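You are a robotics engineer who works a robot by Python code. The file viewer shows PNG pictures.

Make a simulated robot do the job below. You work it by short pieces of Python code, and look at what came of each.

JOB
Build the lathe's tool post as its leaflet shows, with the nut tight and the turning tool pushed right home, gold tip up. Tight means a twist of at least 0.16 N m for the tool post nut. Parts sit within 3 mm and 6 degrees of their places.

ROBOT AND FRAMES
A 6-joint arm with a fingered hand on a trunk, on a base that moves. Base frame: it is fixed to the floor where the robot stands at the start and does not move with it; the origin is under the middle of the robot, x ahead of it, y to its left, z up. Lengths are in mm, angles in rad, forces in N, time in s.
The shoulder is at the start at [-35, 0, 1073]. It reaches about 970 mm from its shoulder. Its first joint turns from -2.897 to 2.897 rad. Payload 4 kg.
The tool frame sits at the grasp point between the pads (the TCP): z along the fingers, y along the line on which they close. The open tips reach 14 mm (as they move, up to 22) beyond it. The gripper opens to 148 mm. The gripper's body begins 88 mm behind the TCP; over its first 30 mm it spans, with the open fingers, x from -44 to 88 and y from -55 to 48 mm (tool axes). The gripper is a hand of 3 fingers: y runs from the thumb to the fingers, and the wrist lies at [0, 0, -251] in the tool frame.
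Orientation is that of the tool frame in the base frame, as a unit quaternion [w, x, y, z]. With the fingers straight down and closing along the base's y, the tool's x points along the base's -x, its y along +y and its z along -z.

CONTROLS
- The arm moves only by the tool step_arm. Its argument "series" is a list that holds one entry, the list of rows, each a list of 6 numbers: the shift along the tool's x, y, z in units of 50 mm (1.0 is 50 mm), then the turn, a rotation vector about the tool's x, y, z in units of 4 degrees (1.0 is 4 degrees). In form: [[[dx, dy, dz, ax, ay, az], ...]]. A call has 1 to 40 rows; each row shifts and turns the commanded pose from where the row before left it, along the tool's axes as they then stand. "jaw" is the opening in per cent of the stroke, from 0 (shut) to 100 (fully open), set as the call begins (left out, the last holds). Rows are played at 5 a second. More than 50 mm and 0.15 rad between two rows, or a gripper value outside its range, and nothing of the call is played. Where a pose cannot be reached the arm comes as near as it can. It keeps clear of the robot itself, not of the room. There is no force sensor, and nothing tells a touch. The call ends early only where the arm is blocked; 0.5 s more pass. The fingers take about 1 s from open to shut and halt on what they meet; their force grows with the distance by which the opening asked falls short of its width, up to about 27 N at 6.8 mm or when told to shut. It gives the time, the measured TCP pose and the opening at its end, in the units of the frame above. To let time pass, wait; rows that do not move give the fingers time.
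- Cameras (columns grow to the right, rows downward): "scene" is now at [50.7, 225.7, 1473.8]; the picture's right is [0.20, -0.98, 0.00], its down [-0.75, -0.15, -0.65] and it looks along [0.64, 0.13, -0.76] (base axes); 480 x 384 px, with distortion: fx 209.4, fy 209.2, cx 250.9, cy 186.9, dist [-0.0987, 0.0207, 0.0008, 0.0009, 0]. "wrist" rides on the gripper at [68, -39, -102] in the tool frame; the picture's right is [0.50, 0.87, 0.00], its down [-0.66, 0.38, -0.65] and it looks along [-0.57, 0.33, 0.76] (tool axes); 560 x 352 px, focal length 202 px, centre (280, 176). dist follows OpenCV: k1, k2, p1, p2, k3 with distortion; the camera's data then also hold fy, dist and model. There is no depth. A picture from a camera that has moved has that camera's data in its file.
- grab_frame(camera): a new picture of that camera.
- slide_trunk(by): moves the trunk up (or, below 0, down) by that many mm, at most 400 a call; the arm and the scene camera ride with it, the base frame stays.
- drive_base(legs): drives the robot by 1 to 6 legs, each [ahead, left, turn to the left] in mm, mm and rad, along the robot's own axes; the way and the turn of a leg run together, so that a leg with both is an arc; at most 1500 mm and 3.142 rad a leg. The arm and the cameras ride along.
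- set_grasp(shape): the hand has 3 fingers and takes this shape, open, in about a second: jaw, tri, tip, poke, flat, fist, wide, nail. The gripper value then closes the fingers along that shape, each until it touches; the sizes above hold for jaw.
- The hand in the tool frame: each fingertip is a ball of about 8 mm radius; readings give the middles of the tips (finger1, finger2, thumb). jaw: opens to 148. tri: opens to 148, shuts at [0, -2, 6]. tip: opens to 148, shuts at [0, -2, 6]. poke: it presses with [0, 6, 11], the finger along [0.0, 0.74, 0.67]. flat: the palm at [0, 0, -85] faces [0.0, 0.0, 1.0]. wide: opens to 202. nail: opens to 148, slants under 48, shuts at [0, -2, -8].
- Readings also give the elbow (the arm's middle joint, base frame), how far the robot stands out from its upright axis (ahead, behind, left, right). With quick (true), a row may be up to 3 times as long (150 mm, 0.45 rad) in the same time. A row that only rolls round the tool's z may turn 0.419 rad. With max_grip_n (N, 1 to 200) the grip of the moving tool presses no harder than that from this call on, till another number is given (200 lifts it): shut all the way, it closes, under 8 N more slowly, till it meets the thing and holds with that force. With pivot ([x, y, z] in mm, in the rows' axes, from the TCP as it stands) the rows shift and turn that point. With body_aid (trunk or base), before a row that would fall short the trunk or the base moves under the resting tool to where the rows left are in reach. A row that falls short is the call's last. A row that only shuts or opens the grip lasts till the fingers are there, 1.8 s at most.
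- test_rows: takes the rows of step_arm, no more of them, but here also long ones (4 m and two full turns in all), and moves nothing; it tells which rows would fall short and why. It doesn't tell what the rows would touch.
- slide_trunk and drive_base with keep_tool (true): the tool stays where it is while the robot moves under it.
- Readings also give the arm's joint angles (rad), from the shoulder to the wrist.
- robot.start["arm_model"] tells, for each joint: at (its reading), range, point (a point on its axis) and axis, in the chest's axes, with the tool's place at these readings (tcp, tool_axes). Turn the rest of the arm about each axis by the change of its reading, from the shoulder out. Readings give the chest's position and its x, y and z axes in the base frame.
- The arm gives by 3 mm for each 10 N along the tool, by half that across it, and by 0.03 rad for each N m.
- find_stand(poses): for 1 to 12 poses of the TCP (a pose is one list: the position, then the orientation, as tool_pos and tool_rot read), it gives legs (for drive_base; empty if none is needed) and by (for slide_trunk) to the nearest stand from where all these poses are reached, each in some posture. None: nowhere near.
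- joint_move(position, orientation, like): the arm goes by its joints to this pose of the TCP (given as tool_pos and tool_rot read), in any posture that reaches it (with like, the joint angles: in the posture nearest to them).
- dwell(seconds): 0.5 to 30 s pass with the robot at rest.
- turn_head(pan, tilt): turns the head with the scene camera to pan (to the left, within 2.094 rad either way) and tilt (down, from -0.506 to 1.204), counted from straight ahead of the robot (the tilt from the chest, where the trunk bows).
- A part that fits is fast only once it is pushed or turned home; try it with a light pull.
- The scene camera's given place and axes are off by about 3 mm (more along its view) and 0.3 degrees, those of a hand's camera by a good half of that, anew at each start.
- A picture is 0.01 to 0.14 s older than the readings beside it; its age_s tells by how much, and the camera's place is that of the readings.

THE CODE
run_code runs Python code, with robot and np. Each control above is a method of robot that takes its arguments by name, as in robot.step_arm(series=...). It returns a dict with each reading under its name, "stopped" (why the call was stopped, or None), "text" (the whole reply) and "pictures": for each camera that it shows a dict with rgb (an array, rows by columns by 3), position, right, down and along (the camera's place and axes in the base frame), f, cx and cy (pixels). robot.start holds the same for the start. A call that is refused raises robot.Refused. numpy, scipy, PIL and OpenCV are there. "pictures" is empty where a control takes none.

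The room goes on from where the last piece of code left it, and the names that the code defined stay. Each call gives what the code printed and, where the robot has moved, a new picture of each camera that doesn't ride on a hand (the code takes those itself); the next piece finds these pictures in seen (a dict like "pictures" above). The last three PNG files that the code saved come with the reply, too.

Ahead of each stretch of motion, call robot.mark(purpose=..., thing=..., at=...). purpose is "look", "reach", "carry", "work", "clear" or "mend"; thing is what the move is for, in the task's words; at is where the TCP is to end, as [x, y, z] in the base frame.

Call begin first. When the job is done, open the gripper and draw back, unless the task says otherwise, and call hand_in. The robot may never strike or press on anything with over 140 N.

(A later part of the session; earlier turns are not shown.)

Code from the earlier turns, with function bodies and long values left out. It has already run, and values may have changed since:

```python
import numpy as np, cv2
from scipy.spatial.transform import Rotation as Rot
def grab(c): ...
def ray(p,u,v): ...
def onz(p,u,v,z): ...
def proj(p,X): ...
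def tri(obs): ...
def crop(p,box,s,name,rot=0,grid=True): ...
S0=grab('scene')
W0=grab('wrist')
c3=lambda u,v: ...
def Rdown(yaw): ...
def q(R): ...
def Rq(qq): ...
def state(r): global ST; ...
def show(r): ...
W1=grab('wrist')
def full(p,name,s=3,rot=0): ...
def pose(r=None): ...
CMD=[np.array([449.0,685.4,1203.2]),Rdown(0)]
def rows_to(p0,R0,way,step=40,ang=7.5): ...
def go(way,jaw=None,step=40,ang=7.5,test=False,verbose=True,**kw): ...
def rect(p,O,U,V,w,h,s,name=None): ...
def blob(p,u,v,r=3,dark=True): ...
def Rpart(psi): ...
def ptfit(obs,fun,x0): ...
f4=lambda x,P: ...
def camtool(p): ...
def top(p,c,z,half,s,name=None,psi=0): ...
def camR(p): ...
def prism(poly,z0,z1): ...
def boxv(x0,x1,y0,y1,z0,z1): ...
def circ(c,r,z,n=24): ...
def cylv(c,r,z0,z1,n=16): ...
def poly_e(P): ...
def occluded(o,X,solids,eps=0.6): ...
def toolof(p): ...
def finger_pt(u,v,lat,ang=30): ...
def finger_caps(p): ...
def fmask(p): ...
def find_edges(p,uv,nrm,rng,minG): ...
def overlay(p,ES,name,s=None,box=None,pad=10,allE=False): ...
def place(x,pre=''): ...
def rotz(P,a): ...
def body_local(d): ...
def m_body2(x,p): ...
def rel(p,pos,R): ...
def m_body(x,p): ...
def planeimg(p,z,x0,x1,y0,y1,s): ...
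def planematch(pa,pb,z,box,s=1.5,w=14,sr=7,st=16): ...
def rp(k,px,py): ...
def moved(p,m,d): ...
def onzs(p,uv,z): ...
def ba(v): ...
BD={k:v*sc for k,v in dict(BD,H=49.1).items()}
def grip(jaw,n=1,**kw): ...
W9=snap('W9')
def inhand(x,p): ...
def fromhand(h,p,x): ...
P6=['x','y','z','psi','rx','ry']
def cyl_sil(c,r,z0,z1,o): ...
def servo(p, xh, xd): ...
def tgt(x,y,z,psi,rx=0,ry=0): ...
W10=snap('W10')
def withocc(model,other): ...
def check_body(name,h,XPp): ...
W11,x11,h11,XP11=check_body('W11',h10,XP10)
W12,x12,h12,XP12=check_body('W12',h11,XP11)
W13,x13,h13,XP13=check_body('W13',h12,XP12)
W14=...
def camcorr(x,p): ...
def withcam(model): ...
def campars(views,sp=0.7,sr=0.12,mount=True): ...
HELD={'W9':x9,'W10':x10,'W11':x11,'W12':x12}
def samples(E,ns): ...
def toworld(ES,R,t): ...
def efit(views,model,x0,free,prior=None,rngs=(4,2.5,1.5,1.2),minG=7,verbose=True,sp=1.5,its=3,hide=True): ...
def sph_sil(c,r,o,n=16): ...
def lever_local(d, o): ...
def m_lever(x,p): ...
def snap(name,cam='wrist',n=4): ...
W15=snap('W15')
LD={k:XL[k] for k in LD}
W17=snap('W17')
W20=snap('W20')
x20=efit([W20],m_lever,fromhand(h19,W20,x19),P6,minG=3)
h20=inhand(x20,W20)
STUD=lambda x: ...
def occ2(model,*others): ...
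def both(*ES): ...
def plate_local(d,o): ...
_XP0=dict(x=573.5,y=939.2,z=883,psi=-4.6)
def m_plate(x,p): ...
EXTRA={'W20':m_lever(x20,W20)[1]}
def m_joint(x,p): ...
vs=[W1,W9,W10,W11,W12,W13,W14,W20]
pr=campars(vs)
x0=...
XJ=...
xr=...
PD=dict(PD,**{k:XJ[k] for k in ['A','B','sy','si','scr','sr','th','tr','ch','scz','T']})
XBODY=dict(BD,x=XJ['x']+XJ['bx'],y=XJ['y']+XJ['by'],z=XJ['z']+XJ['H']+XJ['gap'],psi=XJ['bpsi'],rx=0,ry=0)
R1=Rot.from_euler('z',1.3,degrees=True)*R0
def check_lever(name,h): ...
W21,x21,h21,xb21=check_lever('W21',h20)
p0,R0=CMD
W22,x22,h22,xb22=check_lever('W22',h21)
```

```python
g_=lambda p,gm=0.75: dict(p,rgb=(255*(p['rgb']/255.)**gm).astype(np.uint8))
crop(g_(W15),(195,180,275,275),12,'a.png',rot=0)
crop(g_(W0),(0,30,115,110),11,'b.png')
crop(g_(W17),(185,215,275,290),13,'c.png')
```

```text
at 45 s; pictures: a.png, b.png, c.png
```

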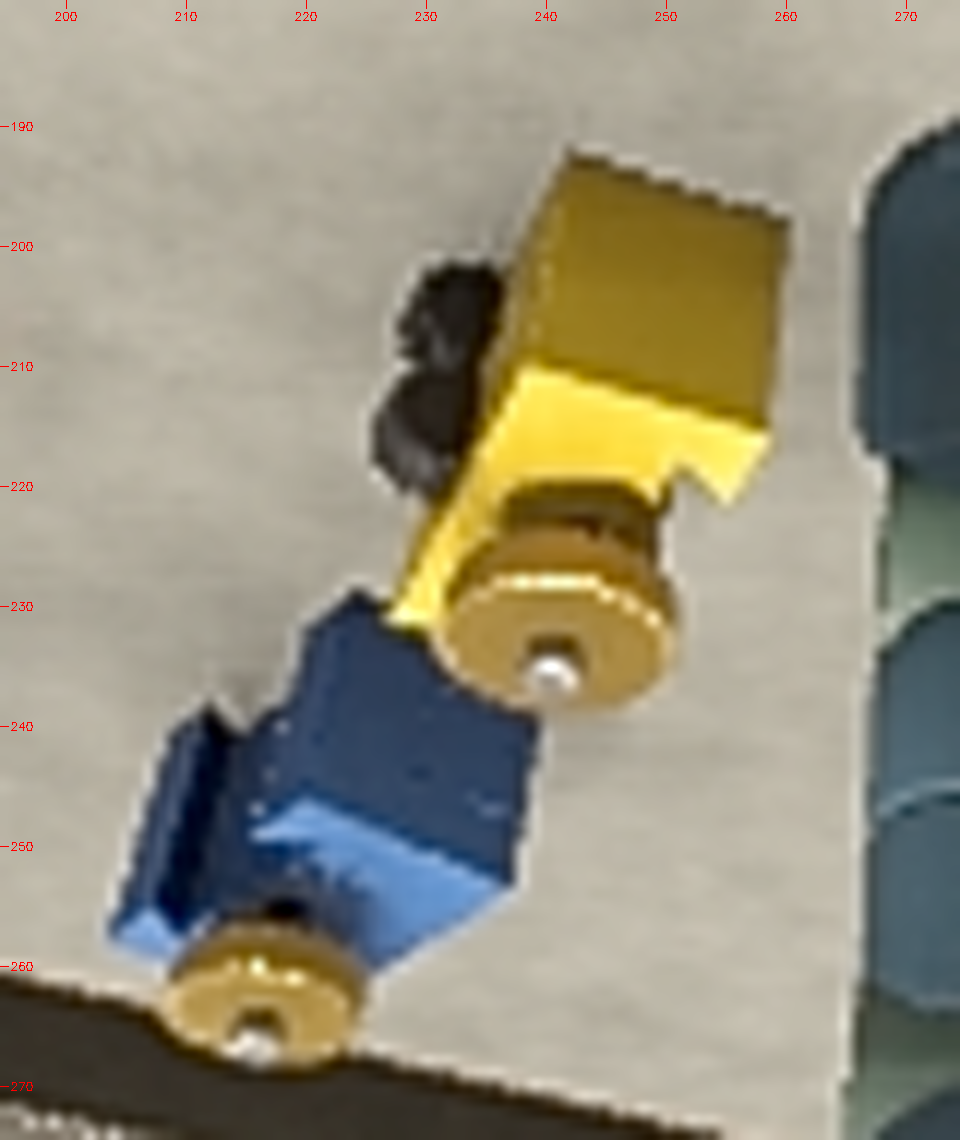

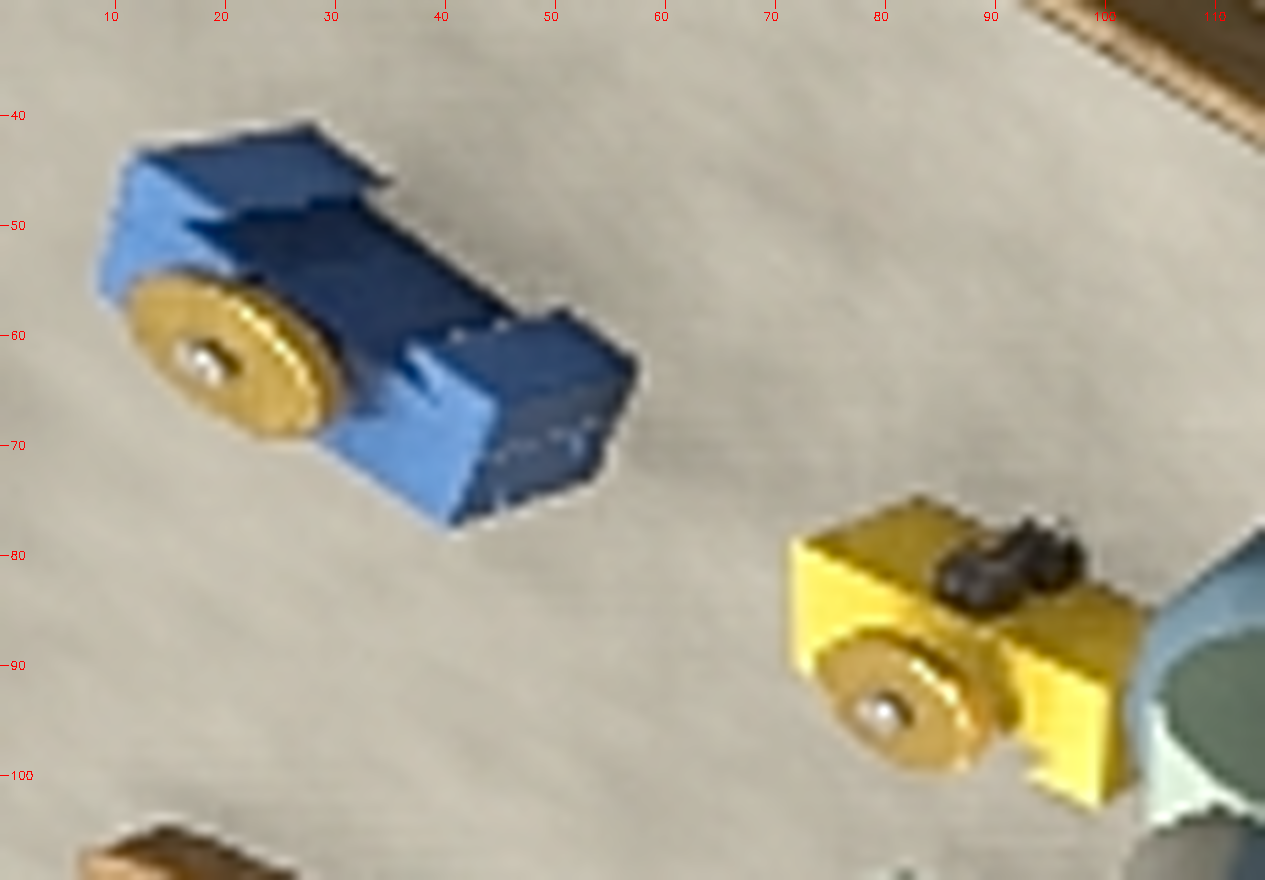

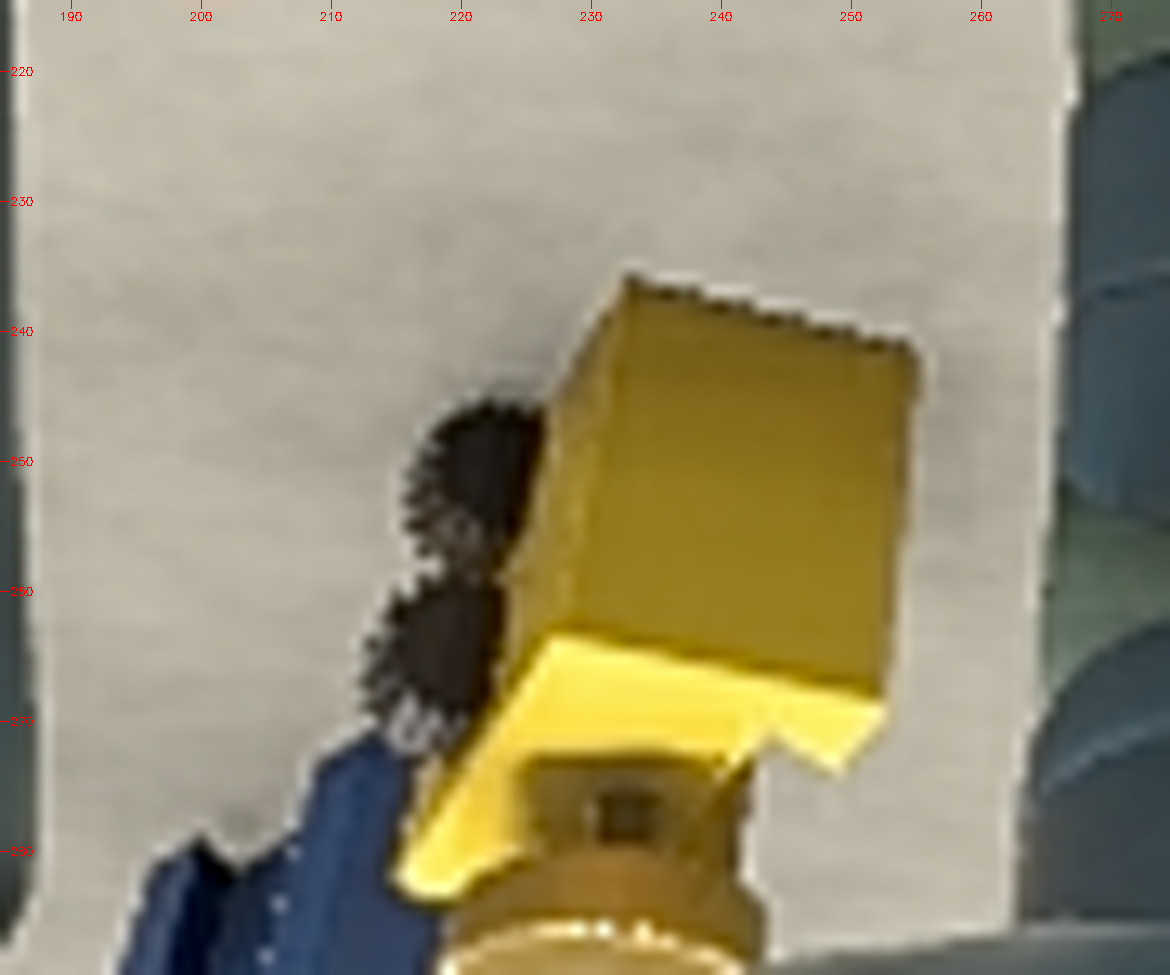

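```python
def holder_local(d,o):
    # origin: middle of the inner face's top edge; the block lies at y<0
    W,Dp,Hh,sd,s0,s1=d['W'],d['Dp'],d['Hh'],d['sd'],d['s0'],d['s1']
    P=[(-W,0),(-W,-Dp),(W,-Dp),(W,0),(s0,0),(s1,-sd),(-s1,-sd),(-s0,0),(-W,0)]
    E=poly_e([(a,b,0) for a,b in P])+poly_e([(a,b,-Hh) for a,b in P])+[(np.array([a,b,-Hh]),np.array([a,b,0.])) for a,b in P[:5]+[P[7]]]
    S=[boxv(-W,W,-Dp,-sd,-Hh,0),prism([(W,0),(s0,0),(s1,-sd),(W,-sd)],-Hh,0),prism([(-W,0),(-s0,0),(-s1,-sd),(-W,-sd)],-Hh,0)]
    c=(0,d['ky']); E+=poly_e(circ(c,d['kr']-0.3,d['kz1'],24))+poly_e(circ(c,d['kr'],d['kz0'],24))+cyl_sil(c,d['kr'],d['kz0'],d['kz1'],o)
    S+=[cylv(c,d['kr'],d['kz0'],d['kz1']-0.3,24),cylv(c,3.2,0,d['kz1']+3.5,8)]
    if d.get('wheels'): S.append(boxv(-4.5,4.5,-Dp-10.5,-Dp,-Hh+2,-2))
    return E,S
def m_holder(x,p):
    R,t=place(x); return toworld(holder_local(x,R.T@(np.array(p['position'])-t)),R,t)
YD=dict(W=23.7,Dp=26.5,Hh=34,sd=7.6,s0=11,s1=16.5,ky=-13,kr=12.3,kz0=7,kz1=13,wheels=1)
BLD=dict(YD,Dp=30.5,wheels=0)
def f5(x,P): P=np.array(P,float); return x[:3]+Rpart(x[3]).apply([P[0],P[1],P[2]*x[4]/34 if P[2]<0 else P[2]])
obs=[(W15,[-23.7,-26.5,0],(238.5,209.7)),(W15,[-23.7,0,0],(258.8,215.5)),(W15,[-23.7,-26.5,-34],(242,191.7)),(W15,[-23.7,0,-34],(260.3,197.6)),(W15,[23.7,-26.5,0],(226.7,231.3)),
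(W17,[-23.7,-26.5,0],(227,263.3)),(W17,[-23.7,0,0],(252.8,268.6)),(W17,[-23.7,-26.5,-34],(232.8,235.7)),(W17,[-23.7,0,-34],(255.3,241.3)),
(W0,[23.7,-26.5,0],(71.6,78.4)),(W0,[-23.7,-26.5,0],(101,91.3)),(W0,[-23.7,0,0],(99.6,103.2))]
v,r=ptfit(obs,f5,[475,-44,896,0,34]);print(v,np.abs(r).max())
vs=[W15,W17,W0,S0]; pr=campars(vs,mount=False)
XY=efit(vs,withcam(m_holder),dict(YD,x=v[0],y=v[1],z=v[2],psi=v[3],Hh=v[4]),['x','y','z','psi','W','Dp','Hh','sd','s0','s1','ky','kr','kz0','kz1']+list(pr),prior=pr,rngs=(3,2.5,2,1.5,1.2))
overlay(W15,withcam(m_holder)(XY,W15),'a.png')
obs=[(W15,[23.7,0,0],(219.7,246)),(W15,[23.7,-30.5,0],(237.3,253)),(W15,[23.7,0,-34],(224.3,228.7)),(W15,[-23.7,0,0],(203.7,257.5)),
(W0,[-23.7,0,0],(11.8,43)),(W0,[23.7,0,0],(44.8,65.5)),(W0,[23.7,-30.5,0],(40.6,77.6)),(W0,[-23.7,0,-34],(27.6,40.7)),(W0,[23.7,0,-34],(57.6,62.3))]
v,r=ptfit(obs,f5,[440,-133,896,170,34]);print(v,np.abs(r).max())
vs=[W15,W0,S0]; pr=campars(vs,mount=False)
XBL=efit(vs,withcam(occ2(m_holder,m_holder(XY,W15))),dict(BLD,x=v[0],y=v[1],z=v[2],psi=v[3],Hh=v[4]),['x','y','z','psi','W','Dp','Hh','sd','s0','s1','ky','kr','kz0','kz1']+list(pr),prior=pr,rngs=(3,2.5,2,1.5,1.2))
overlay(W15,withcam(m_holder)(XBL,W15),'b.png');overlay(W0,withcam(m_holder)(XBL,W0),'c.png')
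```

```text
[483.3 -45.1 891.9  -2.4  29.3] 0.7840099784969539
x=482.86(0.79) y=-45.36(1.60) z=891.84(1.15) psi=-2.14(0.30) W=23.78(0.28) Dp=25.58(0.25) Hh=29.39(0.31) sd=6.75(0.33) s0=11.53(0.73) s1=15.88(1.02) ky=-12.34(0.29) kr=12.15(0.18) kz0=8.53(0.29) kz1=13.36(0.32) | n [124, 113, 80, 71] mad 0.16
[ 447.9 -131.5  891.   160.6   28.8] 0.5183707002969555
x=447.55(0.97) y=-129.70(2.06) z=892.53(1.57) psi=160.18(0.42) W=23.32(0.16) Dp=30.07(0.35) Hh=29.31(0.35) sd=6.76(0.35) s0=11.72(0.28) s1=16.90(0.85) ky=-12.34(0.30) kr=12.25(0.15) kz0=13.58(0.28) kz1=13.58(0.29) | n [144, 174, 94] mad 0.15
at 45 s; pictures: a.png, b.png, c.png
```

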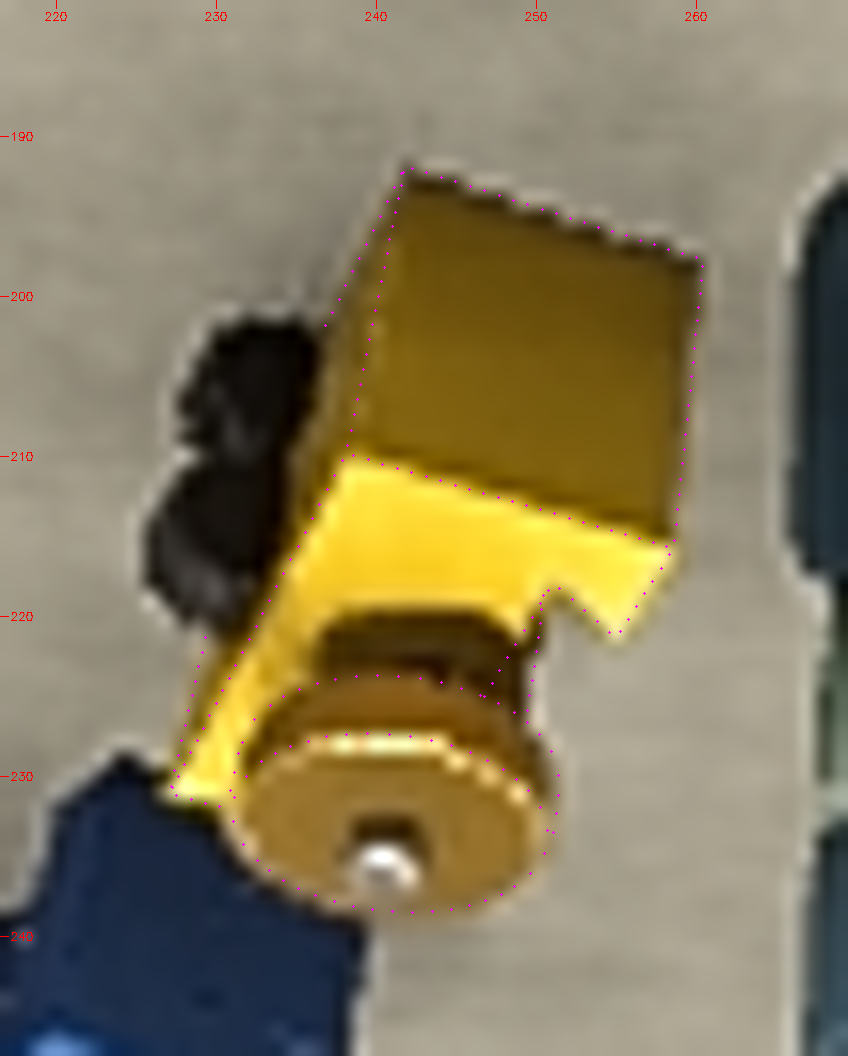

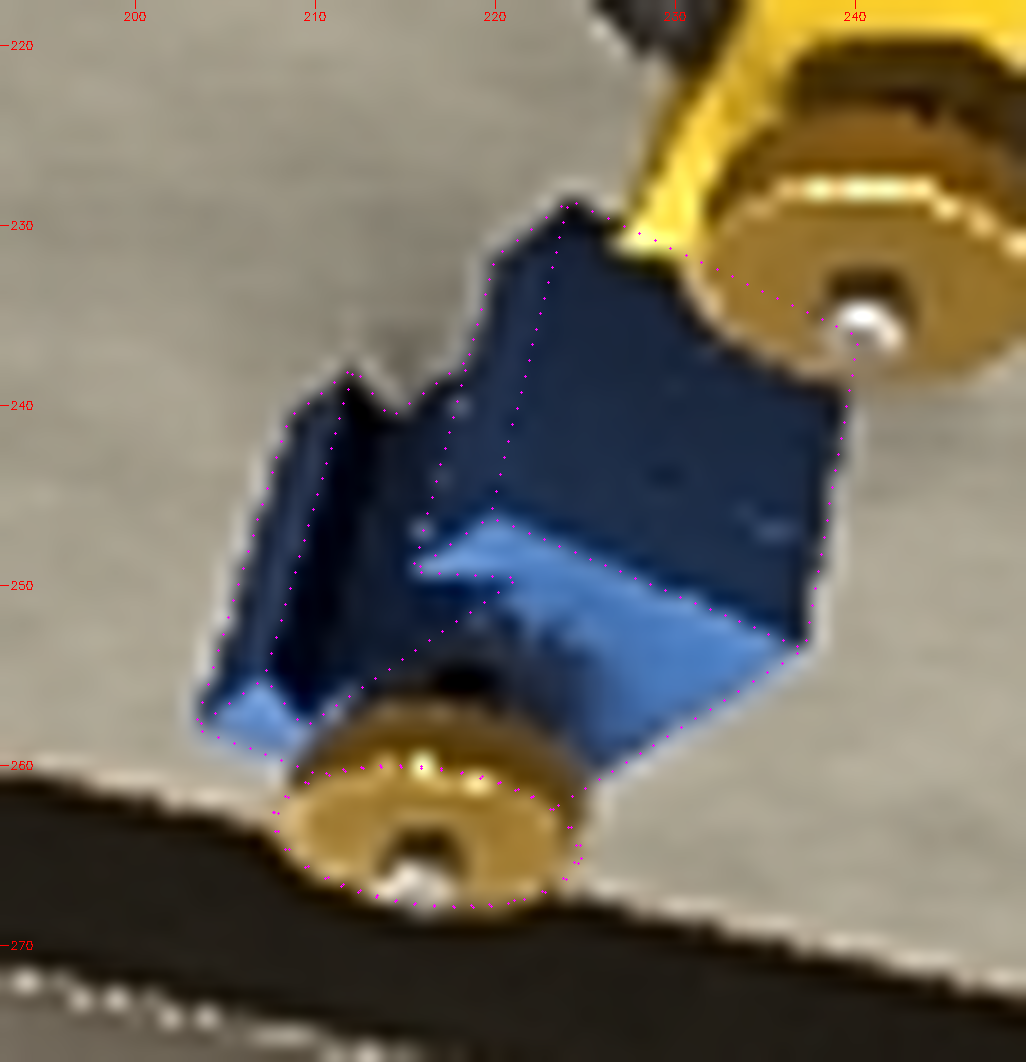

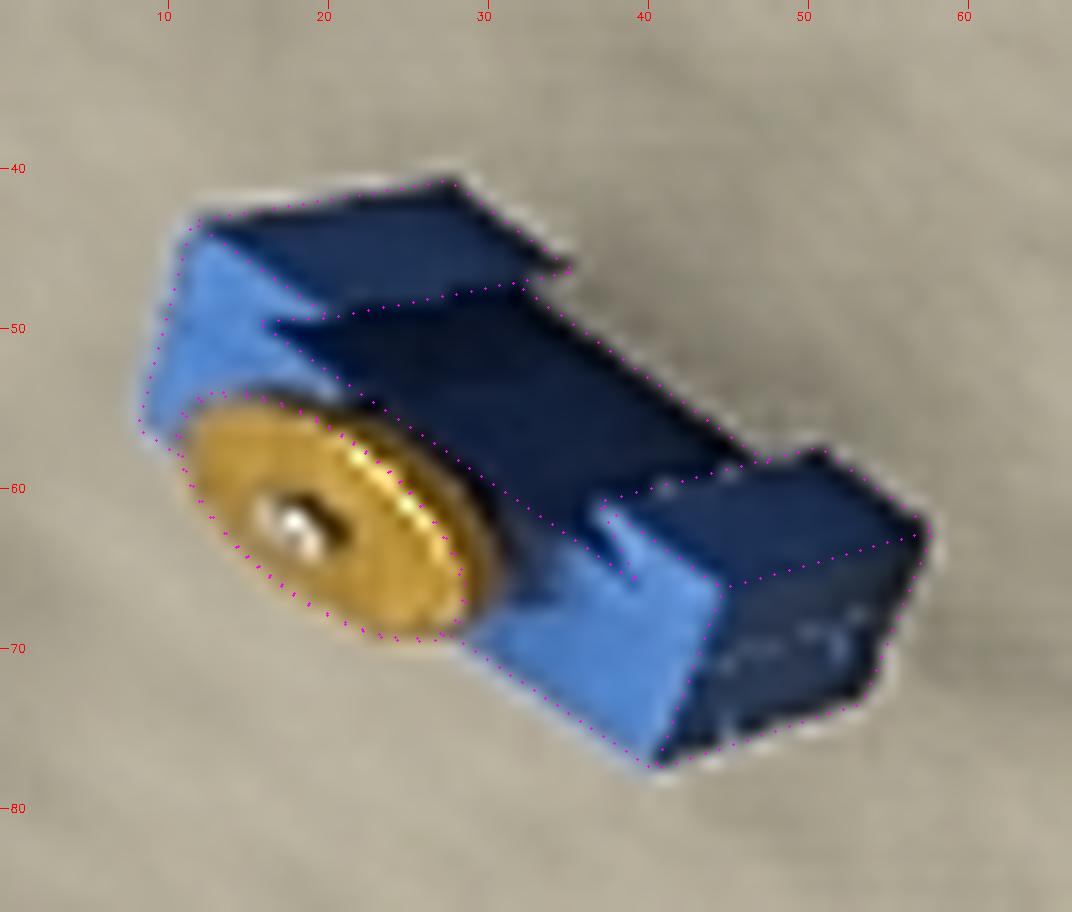

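```python
YD={k:XY[k] for k in YD}; BLD=dict({k:XBL[k] for k in BLD},kz0=8.5,kz1=13.4)
def knob(x): R,t=place(x); return R@np.array([0,x['ky'],(x['kz0']+x['kz1'])/2])+t
robot.mark(purpose='clear',thing='lever',at=[577,940,990])
p0,R0=CMD
go([(p0+[0,0,0.8],R0),(p0+[0,0,2],R0),(p0+[0,0,14],R0),(p0+[0,0,44],R0,30)],jaw=36)
W23=snap('W23'); xl=efit([W23],occ2(m_lever,STUD(XBODY)),x22,['x','y','z','psi'],minG=3,rngs=(5,3,2,1.5,1.2))
xb=efit([W23],occ2(m_body,m_lever(xl,W23),STUD(XBODY)),XBODY,['x','y','z','psi'],minG=4,rngs=(5,3,2,1.5,1.2))
overlay(W23,both(m_lever(xl,W23),m_body(xb,W23),STUD(xb)),'c.png')
k=knob(XY); print(k)
ya=117.7; yb=XY['psi']+180-30-360
P0=CMD[0].copy(); P1=np.array([k[0]+1.5,k[1],965])
way=[(P0+(P1-P0)*s+[0,0,z],Rdown(ya+(yb-ya)*s),50) for s,z in [(0.25,10),(0.5,15),(0.75,17),(1,0)]]
go(way,ang=8.4,test=True)
```

```text
t 46.9 pos [577.5 938.8 991.8] err [-1.9 -1.3  0.1] rot err deg [0.1, -0.06, -0.12] w 55.0 j [-0.965, 0.735, 0.0, 1.002, -0.147, 1.311, -2.628]
x=576.17(0.13) y=939.37(0.10) z=945.14(0.28) psi=-3.72(0.15) | n [213] mad 0.13
x=576.64(0.15) y=939.53(0.10) z=934.37(0.43) psi=-4.18(0.22) | n [202] mad 0.17
[470.5 -44.9 902.8]
40 every row is in reach
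fingertips at the last pose, as now bent (base frame): [[484.0, -77.0, 960.0], [433.0, -43.0, 959.0], [486.0, -15.0, 958.0]]
at 47 s; pictures: scene, c.png
```

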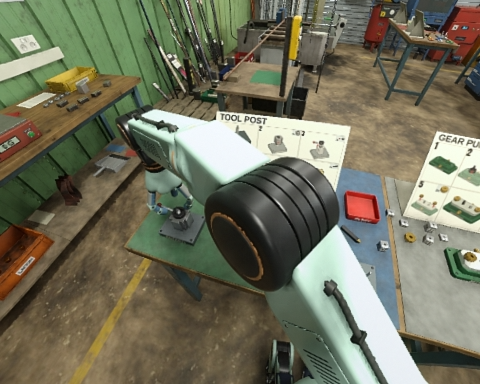

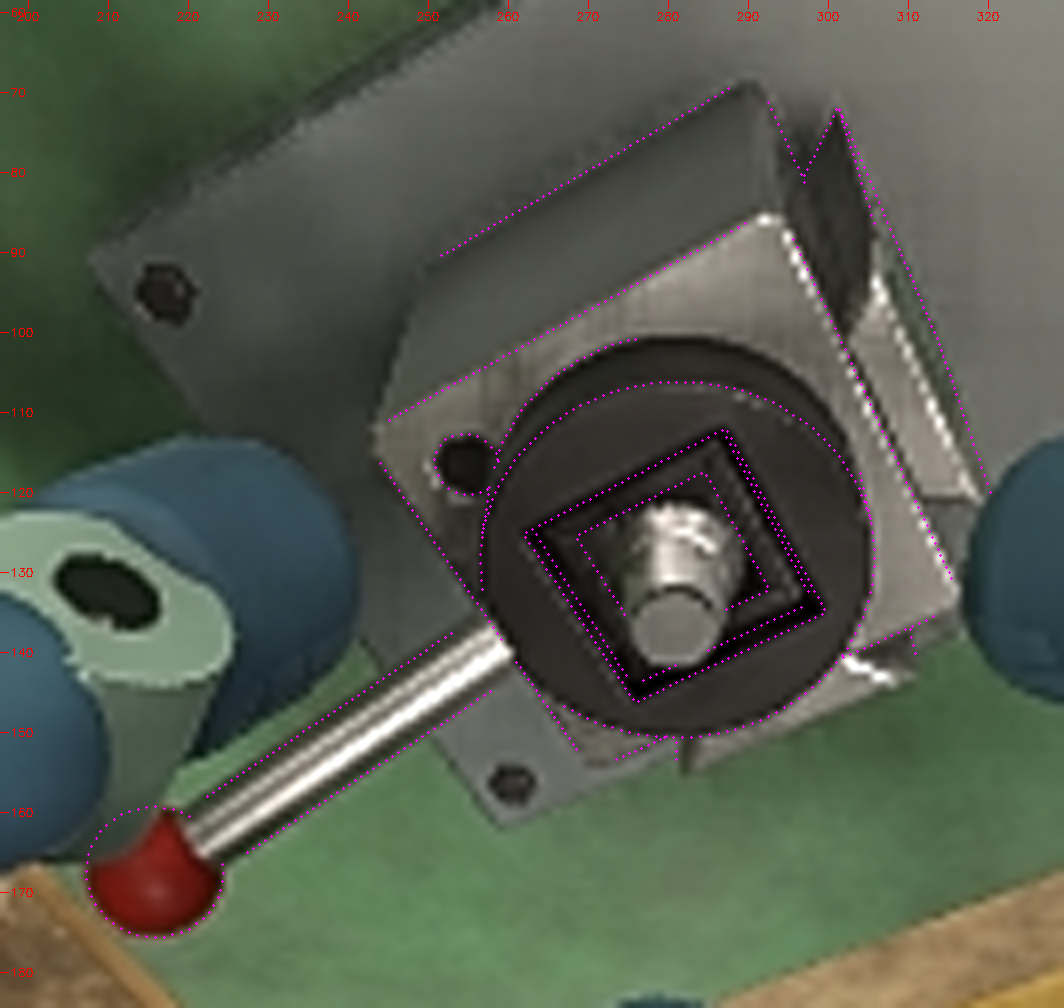

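```python
robot.mark(purpose='reach',thing='yellow tool holder',at=[470.5,-45,909])
go(way,ang=8.4,jaw=33)
W24=snap('W24')
xy=efit([W24],m_holder,XY,['x','y','z','psi'],rngs=(6,4,2.5,1.5,1.2))
overlay(W24,m_holder(xy,W24),'a.png'); full(W24,'b.png')
```

```text
t 55.3 pos [466.8 -46.1 965.3] err [-5.2 -1.2  0.3] rot err deg [-0.11, 0.03, -0.38] w 48.1 j [1.075, 0.49, 0.0, 1.555, 0.173, 1.021, 0.977]
x=483.80(0.23) y=-44.82(0.10) z=891.64(0.55) psi=-2.13(0.30) | n [201] mad 0.29
at 55 s; pictures: scene, a.png, b.png
```

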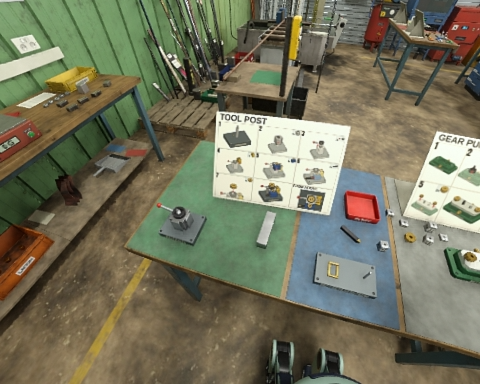

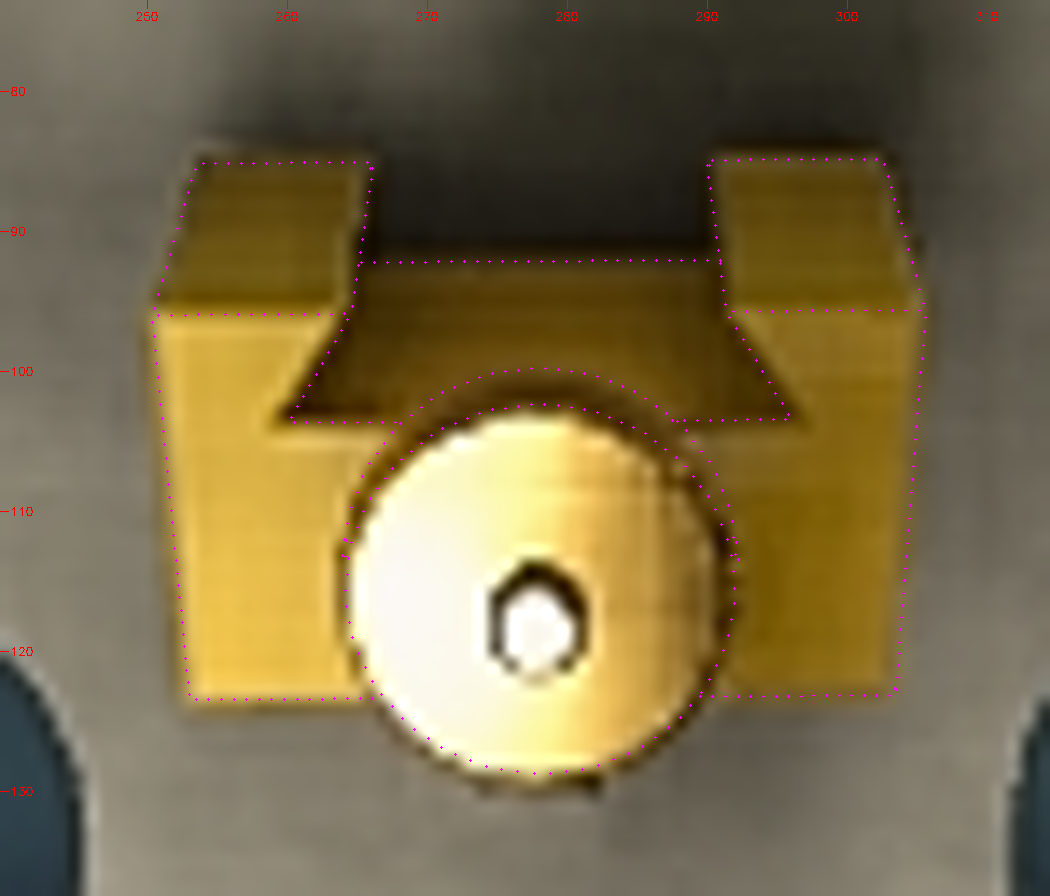

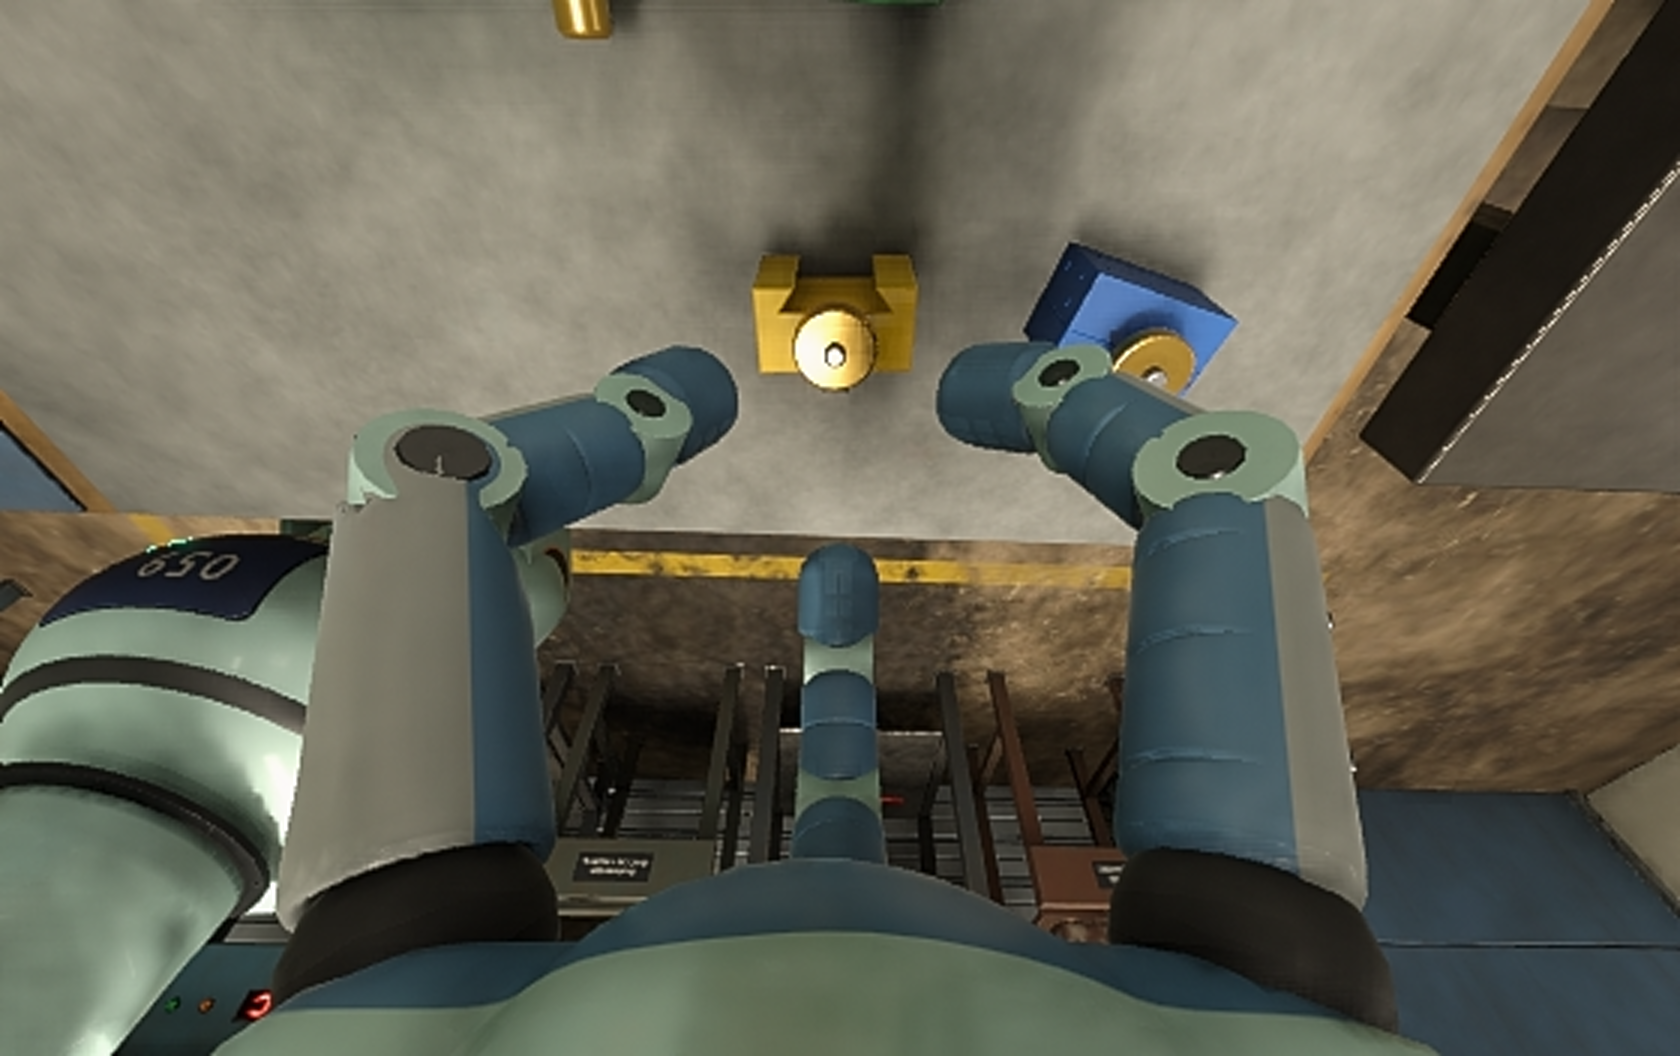

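```python
vs=[W15,W17,W0,W24]; pr=campars(vs,mount=False)
XY=efit(vs,withcam(m_holder),dict(XY,W24dx=-1),['x','y','z','psi','W','Dp','Hh','sd','s0','s1','ky','kr','kz1']+list(pr),prior=pr,rngs=(2.5,2,1.5,1.2))
YD={k:XY[k] for k in YD}
xy=efit([W24],m_holder,dict(xy,**YD),['x','y','z','psi'],rngs=(2,1.5,1.2))
k=knob(xy); g=np.array([k[0],k[1],xy['z']+17.6]); Rg=Rdown(xy['psi']+150)
go([(*rel(W24,g+[0,0,14],Rg),22),(*rel(W24,g,Rg),7)])
W25=snap('W25'); x25=efit([W25],m_holder,xy,['x','y','z','psi'],rngs=(6,4,2.5,1.5,1.2))
tp,tR=toolof(W25); print(inhand(x25,W25)[1],'knob',tR.inv().apply(knob(x25)-tp),ST['fingertips'],toolof(W25)[0]-CMD[0],toolof(W24)[0]-W24['cmd'][0])
overlay(W25,m_holder(x25,W25),'a.png',box=(190,90,370,230))
```

```text
x=483.33(0.49) y=-45.15(0.67) z=891.83(0.68) psi=-2.11(0.20) W=23.57(0.13) Dp=25.72(0.15) Hh=29.51(0.22) sd=7.06(0.16) s0=11.77(0.16) s1=16.94(0.37) ky=-12.71(0.16) kr=11.73(0.09) kz1=13.71(0.27) | n [127, 113, 82, 211] mad 0.16
x=484.14(0.20) y=-44.74(0.09) z=892.15(0.50) psi=-2.18(0.26) | n [211] mad 0.10
t 56.5 pos [471.  -44.8 908. ] err [-5.1 -0.9 -0.5] rot err deg [-0.23, 0.22, -0.29] w 48.1 j [1.054, 0.567, 0.0, 1.6, 0.185, 0.901, 0.967]
x=485.68(0.19) y=-45.69(0.07) z=892.06(0.30) psi=-2.18(0.26) | n [230] mad 0.20
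[12.2 -6.8 16.2] knob [ 1.2 -0.5  5.2] [[27.8, 15.9, 5.8], [-28.2, 15.3, 5.9], [-0.2, -31.8, 6.0]] [-4.4 -1.1 -0.1] [-4.7 -0.3  1.3]
at 56 s; pictures: scene, a.png
```

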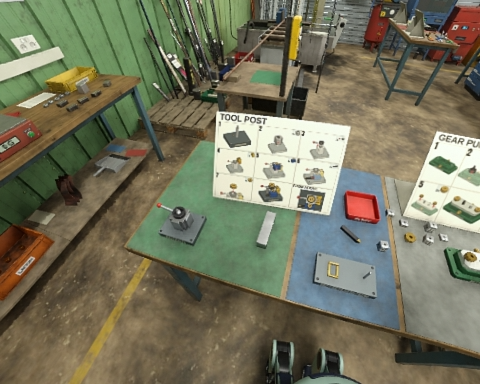

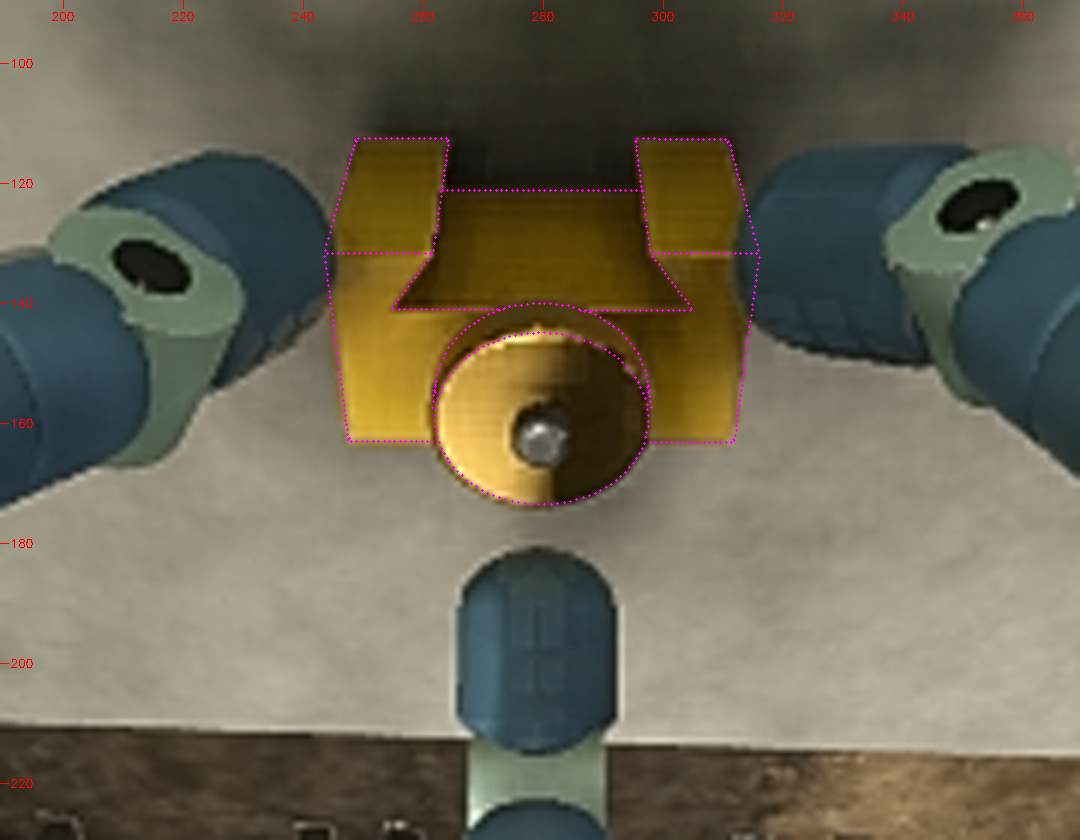

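```python
p0,R0=CMD
go([(p0+R0.apply([0.8,-0.3,-0.9]),R0)],verbose=False)
grip(7,max_grip_n=16)
W26=snap('W26'); x26=efit([W26],m_holder,dict(x25,rx=0,ry=0),P6); h26=inhand(x26,W26); print(h26[1])
overlay(W26,m_holder(x26,W26),'a.png',box=(210,90,350,220))
robot.mark(purpose='carry',thing='yellow tool holder',at=[572,903,945])
p0,R0=CMD
go([(p0+[0,0,21],R0,7)])
W27=snap('W27'); x27=efit([W27],m_holder,fromhand(h26,W27,x26),P6); h27=inhand(x27,W27); print(h27[1],ST['fingertips'])
overlay(W27,m_holder(x27,W27),'b.png',box=(210,90,350,220))
```

```text
t 58.8 None w 19.4 tips [[16.2, 9.2, 6.6], [-15.5, 7.7, 5.5], [0.3, -15.7, 5.1]] radii [18.6, 17.3, 15.7] pos [471.5, -44.9, 908.3]
x=484.86(0.41) y=-46.09(0.20) z=891.74(0.67) psi=-2.13(0.61) rx=0.82(0.58) ry=0.71(0.32) | n [83] mad 0.09
[12.  -5.9 16.6]
t 59.8 pos [472.5 -43.8 930.3] err [-4.5  0.3 -0.1] rot err deg [-0.12, 0.19, -0.29] w 18.4 j [1.058, 0.536, 0.0, 1.58, 0.18, 0.949, 0.974]
x=485.49(0.38) y=-45.98(0.22) z=914.36(0.66) psi=-0.28(0.49) rx=0.87(0.61) ry=-1.12(0.31) | n [91] mad 0.09
[11.8 -6.3 17.2] [[15.6, 8.6, 5.4], [-15.2, 8.2, 6.0], [0.3, -15.7, 5.1]]
at 60 s; pictures: scene, a.png, b.png
```

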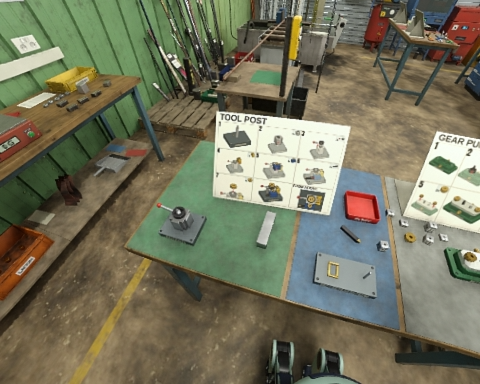

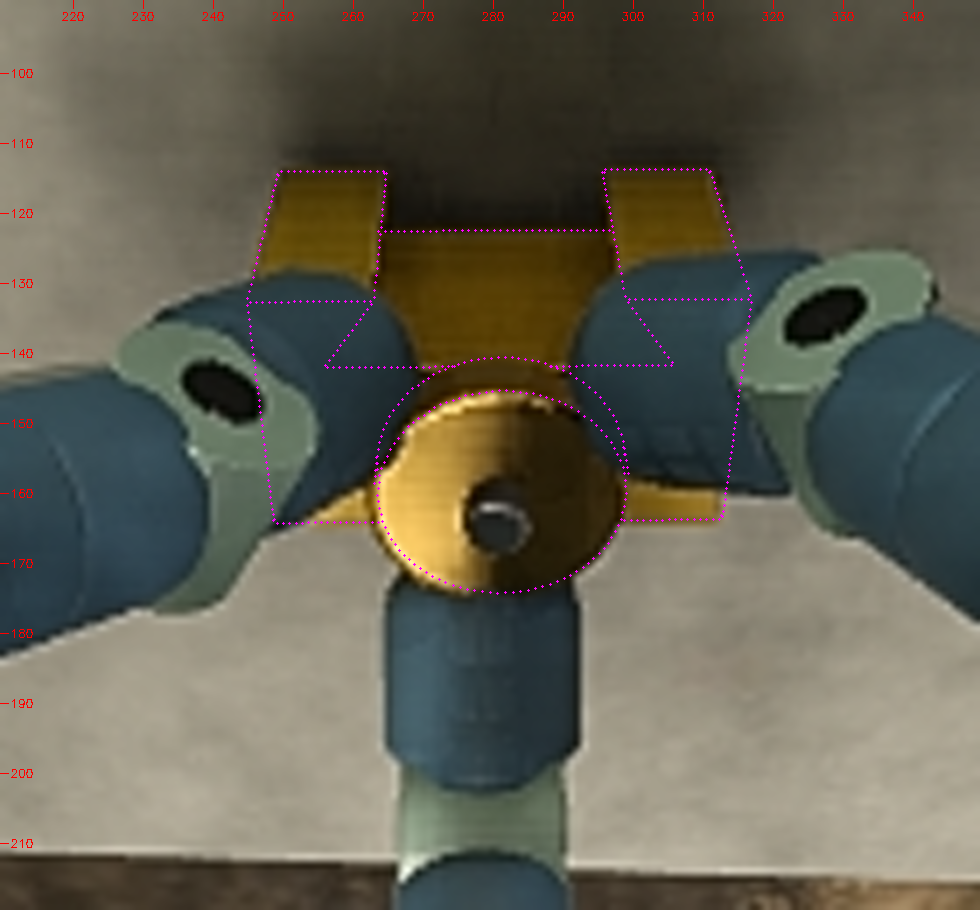

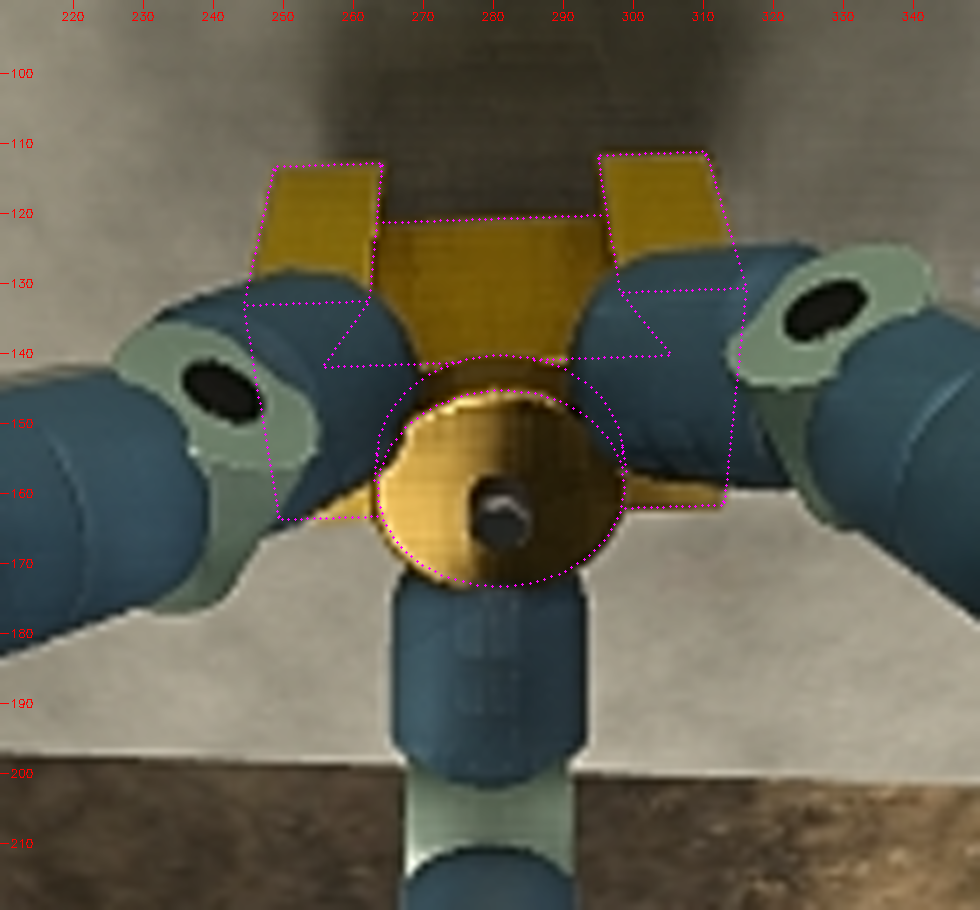

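```python
print(finger_pt(327.5,134,8),np.hypot(15.6,8.6),finger_pt(353,123,8),32,finger_pt(391,110,8),53, finger_pt(378,155,10))
def seat(xb,side,z,gap=0.4):
    psi=xb['psi']+side; R=Rpart(psi); t=np.array([xb['x'],xb['y'],0])+R.apply([0,-(xb['a']+gap),0]); return tgt(t[0],t[1],z,psi)
T=seat(XBODY,90,XBODY['z']+6+YD['Hh'],2.0)
w=servo(W27,x27,T); print(w[0])
yb0=-212.2
way=[([478,20,990],Rdown(yb0+6),35),([520,450,1003],Rdown(yb0+45)),(w[0]+[-5,-45,10],w[1]),(*w,20)]
go(way,ang=8)
W28=snap('W28'); full(W28,'b.png')
x28=efit([W28],m_holder,fromhand(h27,W28,x27),P6); h28=inhand(x28,W28); print(h28[1],ST['fingertips'])
XLEV=dict(LD,x=XBODY['x'],y=XBODY['y'],z=XBODY['z']+11.4,psi=-3.8)
def m_post(x,p):
    return both(m_body(x,p),m_lever(dict(LD,x=x['x']+x.get('lx',0),y=x['y']+x.get('ly',0),z=x['z']+x.get('lz',11.3),psi=x['psi']+0.3),p),STUD(x))
xb28=efit([W28],occ2(m_post,m_holder(x28,W28)),XBODY,['x','y','z','psi'],minG=4,rngs=(6,4,3,2,1.5,1.2))
overlay(W28,both(m_holder(x28,W28),m_post(xb28,W28)),'a.png',box=(200,20,360,190))
```

```text
(np.float64(34.45241856053996), np.float64(-4.852039035319791)) 17.813478043324384 (np.float64(48.13320668687971), np.float64(-5.763774938930183)) 32 (np.float64(65.19473213898095), np.float64(-9.671582906461254)) 53 (np.float64(49.58911598006123), np.float64(-37.70087377606353))
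[575.6 901.5 985.6]
t 65.9 pos [576.1 900.2 984.3] err [ 0.5 -1.3 -1.3] rot err deg [-0.24, 0.22, -0.39] w 18.5 j [-0.935, 0.641, 0.0, 1.189, -0.166, 1.23, 1.614]
x=577.02(0.27) y=913.23(0.37) z=966.21(0.62) psi=86.49(0.49) rx=-1.24(0.44) ry=-0.48(0.71) | n [81] mad 0.10
[12.  -6.5 17.6] [[15.6, 8.6, 5.4], [-14.2, 7.8, 5.7], [0.3, -15.7, 5.1]]
x=573.78(0.04) y=939.24(0.06) z=932.42(0.23) psi=-4.35(0.12) | n [455] mad 0.35
at 66 s; pictures: scene, b.png, a.png
```

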